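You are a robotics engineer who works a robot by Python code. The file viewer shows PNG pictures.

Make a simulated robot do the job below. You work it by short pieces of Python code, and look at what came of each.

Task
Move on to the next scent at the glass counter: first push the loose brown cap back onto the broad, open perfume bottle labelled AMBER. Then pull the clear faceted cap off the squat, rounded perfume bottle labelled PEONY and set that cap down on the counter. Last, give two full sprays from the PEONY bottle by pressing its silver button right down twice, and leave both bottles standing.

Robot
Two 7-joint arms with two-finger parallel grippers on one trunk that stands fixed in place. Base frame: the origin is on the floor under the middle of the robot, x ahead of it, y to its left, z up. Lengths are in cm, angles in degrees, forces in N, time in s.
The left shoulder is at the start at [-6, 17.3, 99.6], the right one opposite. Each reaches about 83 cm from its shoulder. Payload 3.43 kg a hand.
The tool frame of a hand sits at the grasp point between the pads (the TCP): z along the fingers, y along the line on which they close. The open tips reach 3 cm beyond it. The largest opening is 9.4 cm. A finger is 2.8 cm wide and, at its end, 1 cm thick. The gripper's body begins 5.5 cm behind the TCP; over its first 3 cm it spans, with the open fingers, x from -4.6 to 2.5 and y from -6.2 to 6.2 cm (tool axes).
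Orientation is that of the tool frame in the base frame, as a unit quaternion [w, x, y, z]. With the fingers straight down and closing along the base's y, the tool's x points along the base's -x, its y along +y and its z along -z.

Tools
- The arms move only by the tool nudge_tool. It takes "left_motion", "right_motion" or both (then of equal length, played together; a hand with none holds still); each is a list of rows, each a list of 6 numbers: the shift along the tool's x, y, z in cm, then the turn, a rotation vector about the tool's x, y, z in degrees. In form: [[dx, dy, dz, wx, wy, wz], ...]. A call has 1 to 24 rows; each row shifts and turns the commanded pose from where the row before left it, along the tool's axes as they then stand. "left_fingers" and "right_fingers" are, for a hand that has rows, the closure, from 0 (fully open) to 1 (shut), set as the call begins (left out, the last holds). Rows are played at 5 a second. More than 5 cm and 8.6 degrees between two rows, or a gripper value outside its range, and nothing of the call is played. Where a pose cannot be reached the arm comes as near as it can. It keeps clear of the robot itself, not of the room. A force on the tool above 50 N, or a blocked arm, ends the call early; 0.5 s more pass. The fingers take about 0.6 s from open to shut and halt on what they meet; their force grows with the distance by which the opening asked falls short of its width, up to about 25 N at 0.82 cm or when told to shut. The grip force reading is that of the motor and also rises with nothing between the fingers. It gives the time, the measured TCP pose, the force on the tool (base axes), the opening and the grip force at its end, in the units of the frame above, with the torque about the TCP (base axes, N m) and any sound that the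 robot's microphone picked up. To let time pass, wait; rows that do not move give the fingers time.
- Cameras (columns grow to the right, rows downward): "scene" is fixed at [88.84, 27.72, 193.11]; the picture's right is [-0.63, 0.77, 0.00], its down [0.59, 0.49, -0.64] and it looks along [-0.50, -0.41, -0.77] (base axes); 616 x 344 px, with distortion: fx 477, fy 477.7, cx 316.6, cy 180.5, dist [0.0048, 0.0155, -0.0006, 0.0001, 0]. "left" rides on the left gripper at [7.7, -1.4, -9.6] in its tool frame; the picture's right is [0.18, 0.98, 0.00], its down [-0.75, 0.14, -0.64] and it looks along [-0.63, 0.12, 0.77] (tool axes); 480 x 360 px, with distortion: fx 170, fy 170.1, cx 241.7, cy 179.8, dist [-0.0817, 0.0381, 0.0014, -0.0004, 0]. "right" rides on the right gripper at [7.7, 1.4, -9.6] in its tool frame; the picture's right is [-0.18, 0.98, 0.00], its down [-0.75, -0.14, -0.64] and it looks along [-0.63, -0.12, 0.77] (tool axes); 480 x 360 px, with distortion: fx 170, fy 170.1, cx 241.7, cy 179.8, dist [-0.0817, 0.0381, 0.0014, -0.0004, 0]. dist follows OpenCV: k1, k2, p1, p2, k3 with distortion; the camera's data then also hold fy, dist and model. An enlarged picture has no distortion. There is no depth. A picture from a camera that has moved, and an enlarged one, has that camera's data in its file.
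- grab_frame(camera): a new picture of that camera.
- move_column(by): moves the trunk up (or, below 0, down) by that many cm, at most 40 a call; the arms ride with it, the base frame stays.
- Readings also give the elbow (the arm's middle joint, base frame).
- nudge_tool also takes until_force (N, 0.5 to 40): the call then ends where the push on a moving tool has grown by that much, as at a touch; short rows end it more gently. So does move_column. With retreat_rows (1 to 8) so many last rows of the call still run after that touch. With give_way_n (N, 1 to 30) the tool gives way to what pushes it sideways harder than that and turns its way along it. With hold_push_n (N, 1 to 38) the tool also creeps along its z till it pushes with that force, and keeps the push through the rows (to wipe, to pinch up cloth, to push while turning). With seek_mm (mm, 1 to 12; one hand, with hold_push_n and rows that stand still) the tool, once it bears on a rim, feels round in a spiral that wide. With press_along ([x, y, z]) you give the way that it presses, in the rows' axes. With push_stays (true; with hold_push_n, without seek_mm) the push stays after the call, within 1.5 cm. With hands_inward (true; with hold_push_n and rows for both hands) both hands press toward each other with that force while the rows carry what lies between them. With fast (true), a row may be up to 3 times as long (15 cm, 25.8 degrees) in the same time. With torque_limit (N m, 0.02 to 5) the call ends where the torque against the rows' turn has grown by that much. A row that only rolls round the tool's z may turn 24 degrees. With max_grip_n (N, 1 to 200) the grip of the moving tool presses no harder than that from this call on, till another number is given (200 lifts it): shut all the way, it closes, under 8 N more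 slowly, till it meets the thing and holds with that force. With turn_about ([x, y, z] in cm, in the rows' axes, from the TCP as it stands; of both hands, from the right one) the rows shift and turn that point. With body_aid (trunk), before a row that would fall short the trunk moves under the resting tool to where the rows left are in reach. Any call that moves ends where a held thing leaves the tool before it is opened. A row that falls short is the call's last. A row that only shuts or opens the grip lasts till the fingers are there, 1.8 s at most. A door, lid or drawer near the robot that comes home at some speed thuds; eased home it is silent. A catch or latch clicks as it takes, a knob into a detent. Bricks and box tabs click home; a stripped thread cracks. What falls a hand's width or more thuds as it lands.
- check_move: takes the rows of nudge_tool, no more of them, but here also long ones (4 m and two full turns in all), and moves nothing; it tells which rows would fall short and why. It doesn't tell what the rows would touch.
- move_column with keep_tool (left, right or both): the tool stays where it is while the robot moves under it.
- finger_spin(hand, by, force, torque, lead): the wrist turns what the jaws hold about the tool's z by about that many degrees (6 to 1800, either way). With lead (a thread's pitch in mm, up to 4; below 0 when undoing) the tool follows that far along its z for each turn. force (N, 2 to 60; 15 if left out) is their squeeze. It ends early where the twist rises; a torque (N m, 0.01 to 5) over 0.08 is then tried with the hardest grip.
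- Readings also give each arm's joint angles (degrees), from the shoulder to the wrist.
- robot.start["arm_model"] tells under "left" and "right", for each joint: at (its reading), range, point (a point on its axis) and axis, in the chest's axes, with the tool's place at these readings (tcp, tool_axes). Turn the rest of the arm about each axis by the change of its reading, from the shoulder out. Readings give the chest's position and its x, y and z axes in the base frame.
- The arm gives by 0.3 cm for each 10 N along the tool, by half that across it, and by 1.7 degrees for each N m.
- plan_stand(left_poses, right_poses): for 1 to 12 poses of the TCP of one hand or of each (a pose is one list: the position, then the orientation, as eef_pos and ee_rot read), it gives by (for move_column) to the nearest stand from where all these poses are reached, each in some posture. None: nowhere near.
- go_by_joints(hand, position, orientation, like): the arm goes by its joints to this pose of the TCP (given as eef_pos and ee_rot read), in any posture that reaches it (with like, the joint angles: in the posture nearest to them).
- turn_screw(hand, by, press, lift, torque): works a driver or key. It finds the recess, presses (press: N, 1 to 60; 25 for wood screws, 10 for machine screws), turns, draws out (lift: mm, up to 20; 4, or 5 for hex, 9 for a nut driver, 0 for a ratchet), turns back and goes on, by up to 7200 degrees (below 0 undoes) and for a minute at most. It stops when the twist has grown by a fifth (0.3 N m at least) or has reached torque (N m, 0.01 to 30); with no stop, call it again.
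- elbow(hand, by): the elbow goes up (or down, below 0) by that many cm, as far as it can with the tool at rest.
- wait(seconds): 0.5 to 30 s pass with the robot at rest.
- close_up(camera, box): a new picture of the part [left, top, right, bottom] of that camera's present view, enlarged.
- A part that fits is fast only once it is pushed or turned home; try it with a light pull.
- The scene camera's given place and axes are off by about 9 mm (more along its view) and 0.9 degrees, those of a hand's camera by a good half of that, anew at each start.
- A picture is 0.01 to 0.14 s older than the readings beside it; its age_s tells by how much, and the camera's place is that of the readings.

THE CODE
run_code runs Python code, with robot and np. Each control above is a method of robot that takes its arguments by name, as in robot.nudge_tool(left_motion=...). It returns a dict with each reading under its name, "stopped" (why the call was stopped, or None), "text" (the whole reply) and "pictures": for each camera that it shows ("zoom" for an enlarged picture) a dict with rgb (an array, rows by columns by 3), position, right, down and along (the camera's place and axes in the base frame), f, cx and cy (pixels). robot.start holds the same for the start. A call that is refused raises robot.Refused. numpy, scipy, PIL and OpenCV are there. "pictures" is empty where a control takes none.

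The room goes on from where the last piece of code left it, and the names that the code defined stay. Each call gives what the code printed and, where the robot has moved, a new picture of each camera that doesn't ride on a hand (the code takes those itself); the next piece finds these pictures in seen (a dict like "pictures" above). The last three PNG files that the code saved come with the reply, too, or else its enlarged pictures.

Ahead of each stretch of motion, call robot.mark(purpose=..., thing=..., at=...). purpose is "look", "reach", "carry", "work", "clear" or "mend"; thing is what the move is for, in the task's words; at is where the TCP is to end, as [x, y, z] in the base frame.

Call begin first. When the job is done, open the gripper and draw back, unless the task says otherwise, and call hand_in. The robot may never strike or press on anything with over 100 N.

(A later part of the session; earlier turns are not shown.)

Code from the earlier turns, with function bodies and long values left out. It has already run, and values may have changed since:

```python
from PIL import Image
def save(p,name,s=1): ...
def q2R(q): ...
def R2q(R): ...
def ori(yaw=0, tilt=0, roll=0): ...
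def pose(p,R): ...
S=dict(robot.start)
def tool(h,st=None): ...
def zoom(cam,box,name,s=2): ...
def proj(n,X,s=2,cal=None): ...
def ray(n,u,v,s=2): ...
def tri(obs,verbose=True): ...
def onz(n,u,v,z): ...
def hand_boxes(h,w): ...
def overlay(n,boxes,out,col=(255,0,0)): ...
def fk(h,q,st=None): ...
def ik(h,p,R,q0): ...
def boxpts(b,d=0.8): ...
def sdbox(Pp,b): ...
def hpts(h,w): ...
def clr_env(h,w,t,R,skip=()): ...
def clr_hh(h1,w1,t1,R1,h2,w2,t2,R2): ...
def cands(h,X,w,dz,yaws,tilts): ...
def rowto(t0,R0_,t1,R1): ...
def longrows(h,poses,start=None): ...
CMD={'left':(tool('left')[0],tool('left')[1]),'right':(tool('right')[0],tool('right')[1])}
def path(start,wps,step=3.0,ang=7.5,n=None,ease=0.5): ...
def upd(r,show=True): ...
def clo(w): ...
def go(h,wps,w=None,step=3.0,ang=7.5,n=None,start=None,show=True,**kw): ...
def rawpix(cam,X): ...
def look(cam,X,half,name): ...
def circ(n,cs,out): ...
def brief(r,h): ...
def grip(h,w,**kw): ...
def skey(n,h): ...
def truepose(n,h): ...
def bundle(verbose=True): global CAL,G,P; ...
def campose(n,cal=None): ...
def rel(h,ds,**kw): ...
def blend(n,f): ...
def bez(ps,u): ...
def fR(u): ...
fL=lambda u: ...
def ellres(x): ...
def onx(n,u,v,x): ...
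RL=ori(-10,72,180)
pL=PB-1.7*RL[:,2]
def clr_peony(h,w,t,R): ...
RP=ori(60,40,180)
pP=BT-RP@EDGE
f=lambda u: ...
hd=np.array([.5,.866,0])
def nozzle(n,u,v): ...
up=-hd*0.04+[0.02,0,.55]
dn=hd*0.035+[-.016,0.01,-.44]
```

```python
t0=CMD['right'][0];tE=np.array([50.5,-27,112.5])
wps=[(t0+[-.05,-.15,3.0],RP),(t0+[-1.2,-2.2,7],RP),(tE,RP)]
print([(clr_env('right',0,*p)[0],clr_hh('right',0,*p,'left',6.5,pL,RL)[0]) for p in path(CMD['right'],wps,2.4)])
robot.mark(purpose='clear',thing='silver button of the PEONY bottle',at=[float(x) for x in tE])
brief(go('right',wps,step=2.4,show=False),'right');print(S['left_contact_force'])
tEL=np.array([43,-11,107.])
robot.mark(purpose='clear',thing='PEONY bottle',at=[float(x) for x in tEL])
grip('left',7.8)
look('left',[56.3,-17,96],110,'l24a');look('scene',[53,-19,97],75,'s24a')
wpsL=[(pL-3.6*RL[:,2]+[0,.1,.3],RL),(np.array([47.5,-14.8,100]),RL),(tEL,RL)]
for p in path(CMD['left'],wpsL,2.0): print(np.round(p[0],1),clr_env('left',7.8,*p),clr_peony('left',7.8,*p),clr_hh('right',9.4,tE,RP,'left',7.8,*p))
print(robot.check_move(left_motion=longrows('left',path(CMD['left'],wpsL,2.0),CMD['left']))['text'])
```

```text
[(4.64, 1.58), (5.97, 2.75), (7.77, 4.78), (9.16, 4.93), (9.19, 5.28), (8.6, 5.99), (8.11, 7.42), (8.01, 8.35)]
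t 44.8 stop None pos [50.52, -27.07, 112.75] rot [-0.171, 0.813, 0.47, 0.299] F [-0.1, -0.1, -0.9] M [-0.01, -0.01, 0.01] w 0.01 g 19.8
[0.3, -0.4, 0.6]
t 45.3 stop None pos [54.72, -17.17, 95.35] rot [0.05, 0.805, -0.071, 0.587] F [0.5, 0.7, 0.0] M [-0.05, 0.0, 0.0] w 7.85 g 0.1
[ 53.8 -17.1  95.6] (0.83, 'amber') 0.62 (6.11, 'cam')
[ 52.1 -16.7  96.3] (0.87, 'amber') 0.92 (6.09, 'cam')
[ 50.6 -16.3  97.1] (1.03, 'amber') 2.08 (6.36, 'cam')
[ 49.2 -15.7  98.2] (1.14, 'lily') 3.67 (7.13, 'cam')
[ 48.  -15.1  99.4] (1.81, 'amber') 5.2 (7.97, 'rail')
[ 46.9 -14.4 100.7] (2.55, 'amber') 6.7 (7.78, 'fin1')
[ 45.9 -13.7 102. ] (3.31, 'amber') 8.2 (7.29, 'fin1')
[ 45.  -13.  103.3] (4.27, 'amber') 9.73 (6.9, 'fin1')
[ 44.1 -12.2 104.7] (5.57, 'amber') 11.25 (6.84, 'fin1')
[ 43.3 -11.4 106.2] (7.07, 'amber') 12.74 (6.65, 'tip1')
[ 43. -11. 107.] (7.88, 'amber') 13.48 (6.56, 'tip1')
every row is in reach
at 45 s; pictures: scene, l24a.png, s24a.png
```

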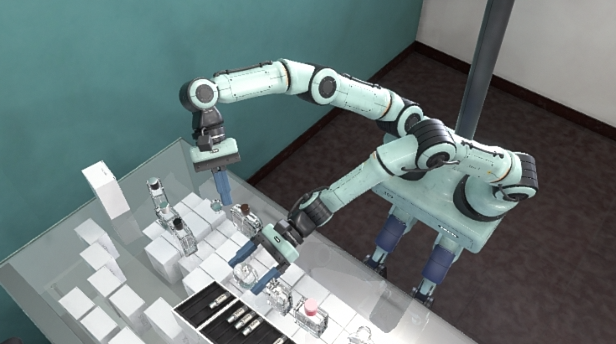

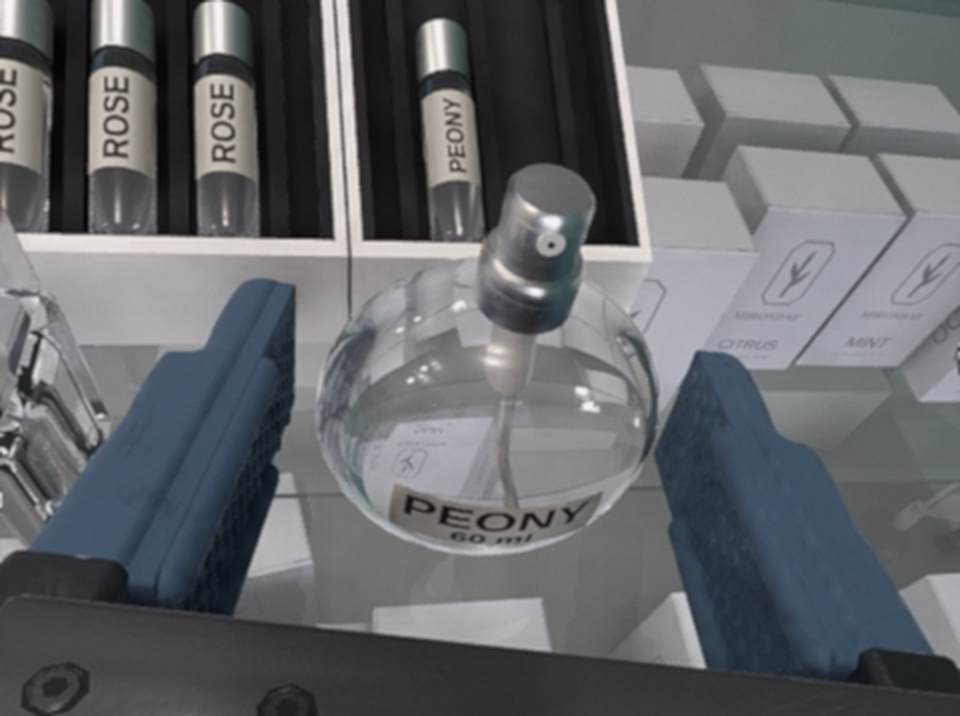

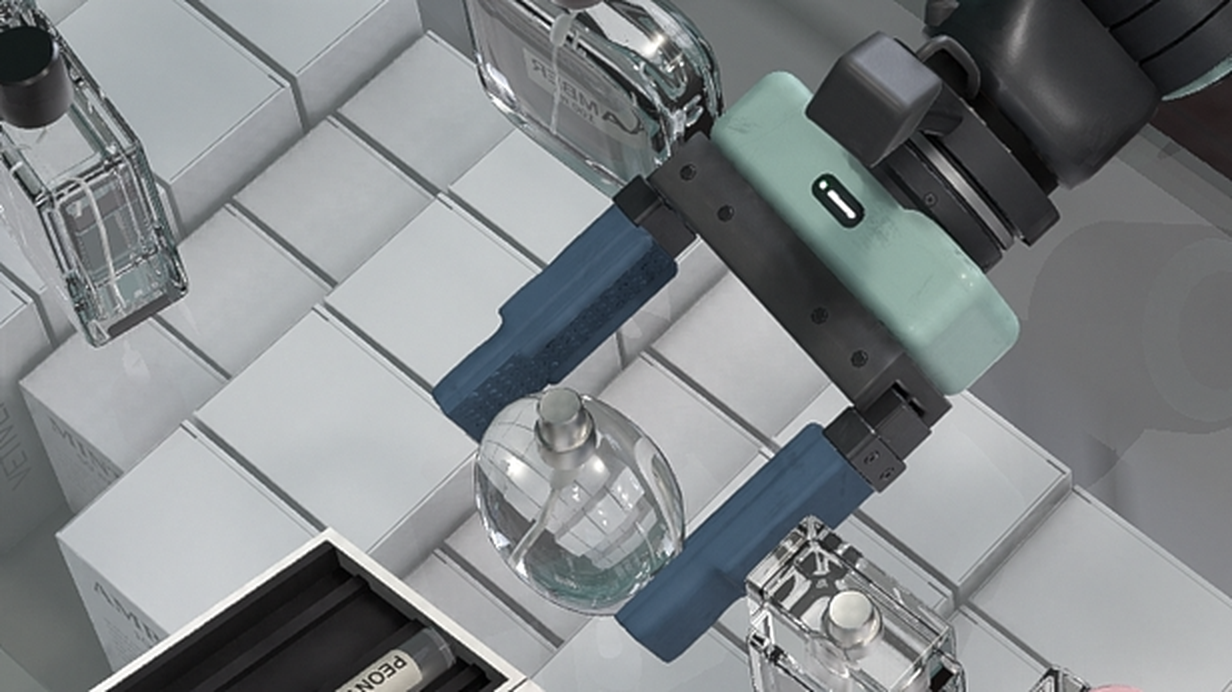

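```python
PLs=path(CMD['left'],wpsL,2.0);tE2=np.array([44,-31,116.]);PRs=path(CMD['right'],[(tE2,RP)],n=len(PLs))
print(min(clr_hh('right',9.4,*b,'left',7.8,*a) for a,b in zip(PLs,PRs)),min(clr_env('right',9.4,*b) for b in PRs))
rl=longrows('left',PLs,CMD['left']);rr=longrows('right',PRs,CMD['right'])
c=robot.check_move(left_motion=rl,right_motion=rr)['text'];print(c)
if 'every row' in c:
    robot.mark(purpose='clear',thing='PEONY bottle',at=[float(x) for x in tEL])
    r=upd(robot.nudge_tool(left_motion=rl,right_motion=rr,right_fingers=0.0),False);brief(r,'left');brief(r,'right')
    zoom('scene',[0,130,380,344],'ze2');zoom('scene',[195,185,305,295],'zg2')
    a=Image.open('ze.png');b=Image.open('ze2.png');Image.blend(a,b,.5).save('o1.png')
```

```text
(6.37, 'cam') (7.79, 'ambcap')
every row is in reach
t 48.0 stop None pos [42.88, -10.95, 107.0] rot [0.05, 0.806, -0.072, 0.586] F [0.6, -1.0, -0.6] M [0.01, 0.03, -0.02] w 7.85 g 0.1
t 48.0 stop None pos [44.01, -31.08, 116.0] rot [-0.17, 0.815, 0.469, 0.295] F [-0.3, 0.6, 0.3] M [-0.01, 0.01, -0.03] w 9.38 g 0.0
at 48 s; pictures: scene, ze2.png, zg2.png, o1.png
```

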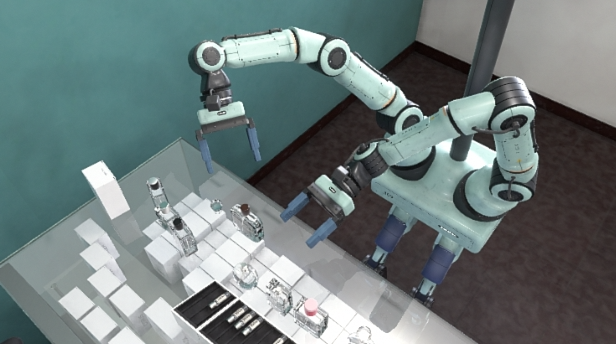

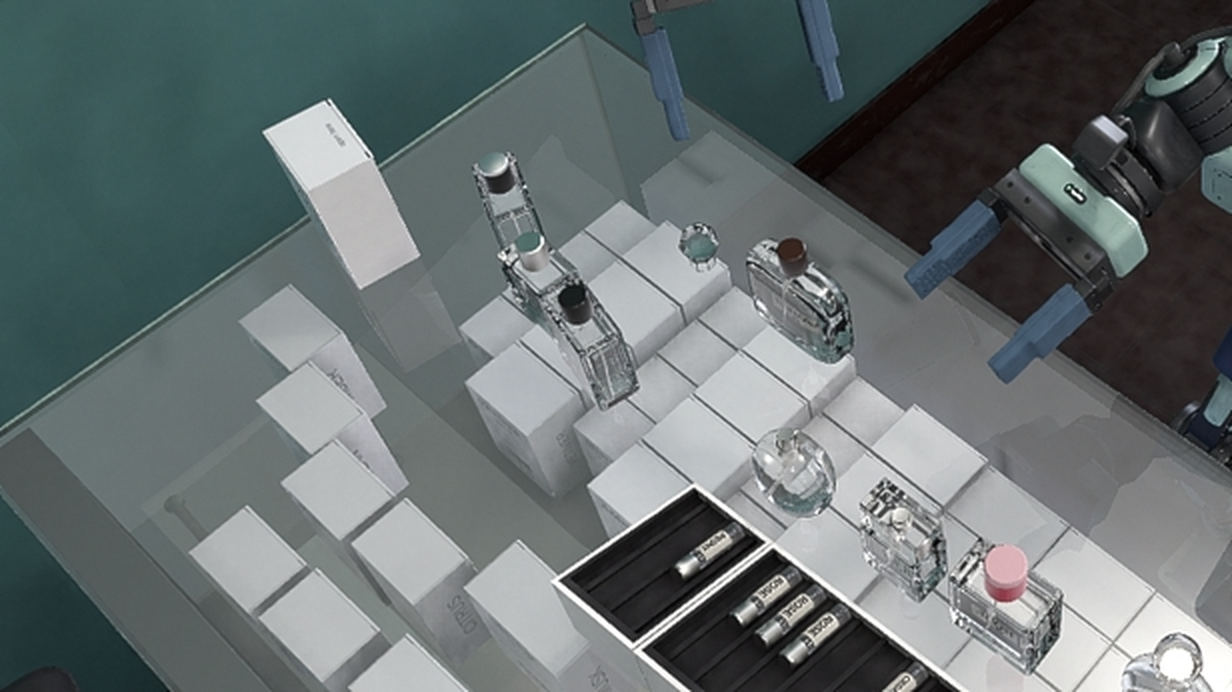

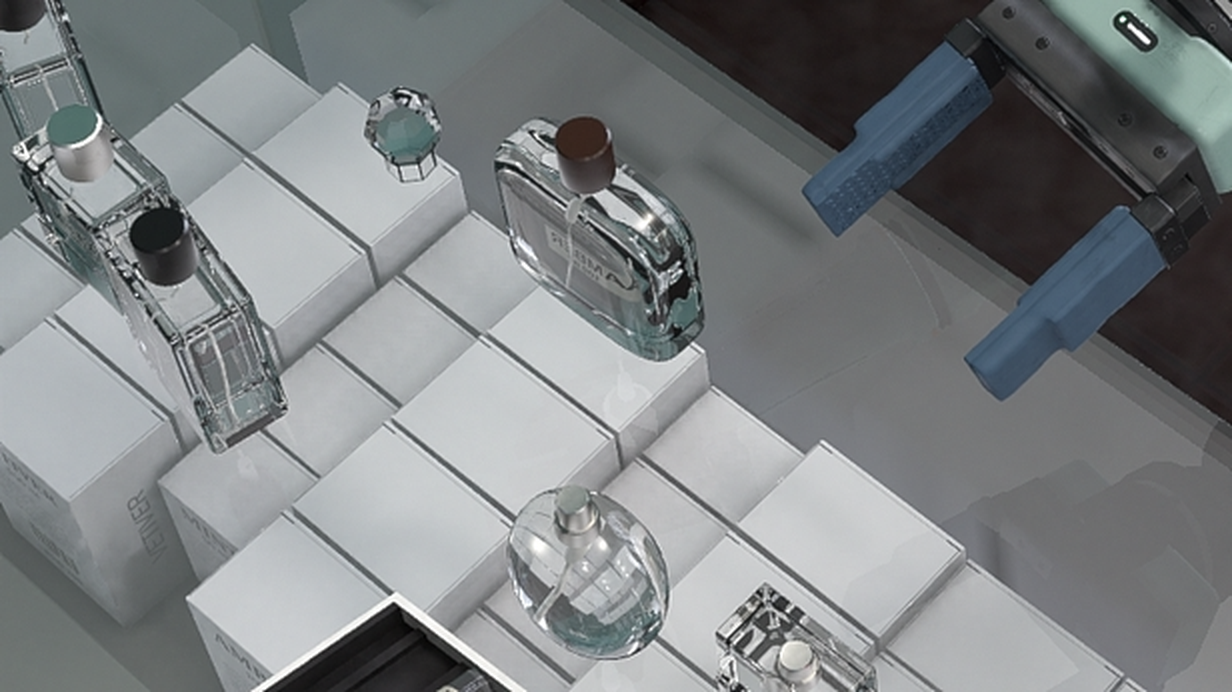

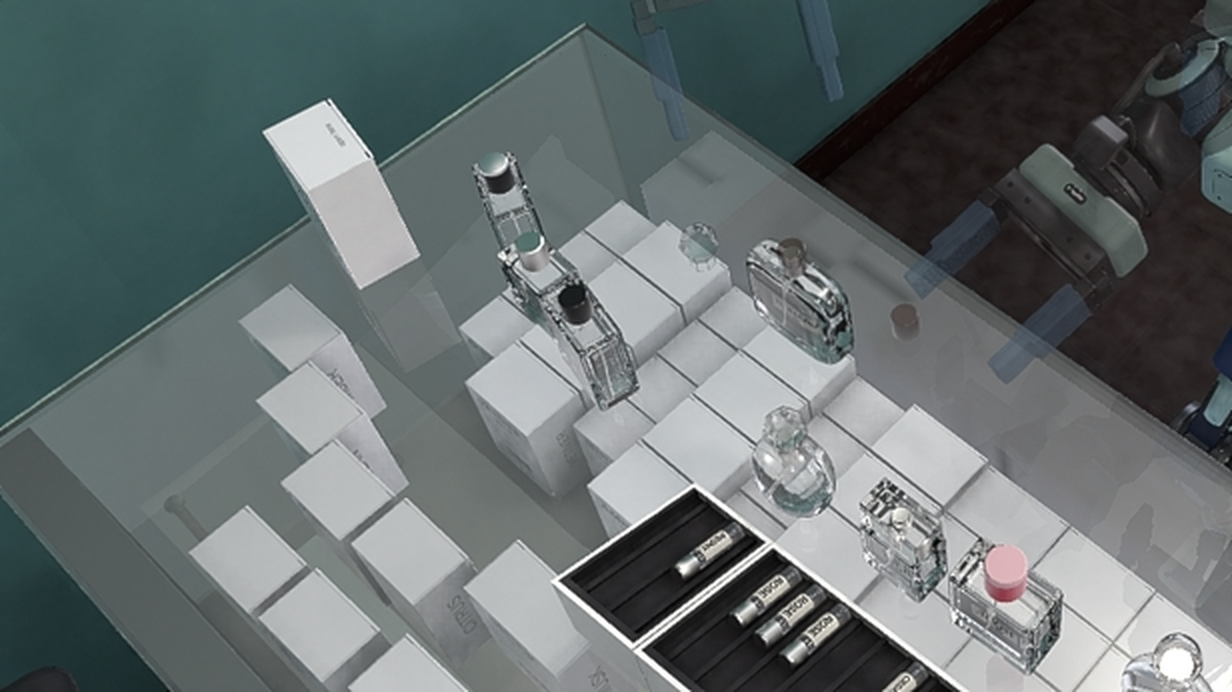

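Request:
hand_in()

```text
Handed in.
```

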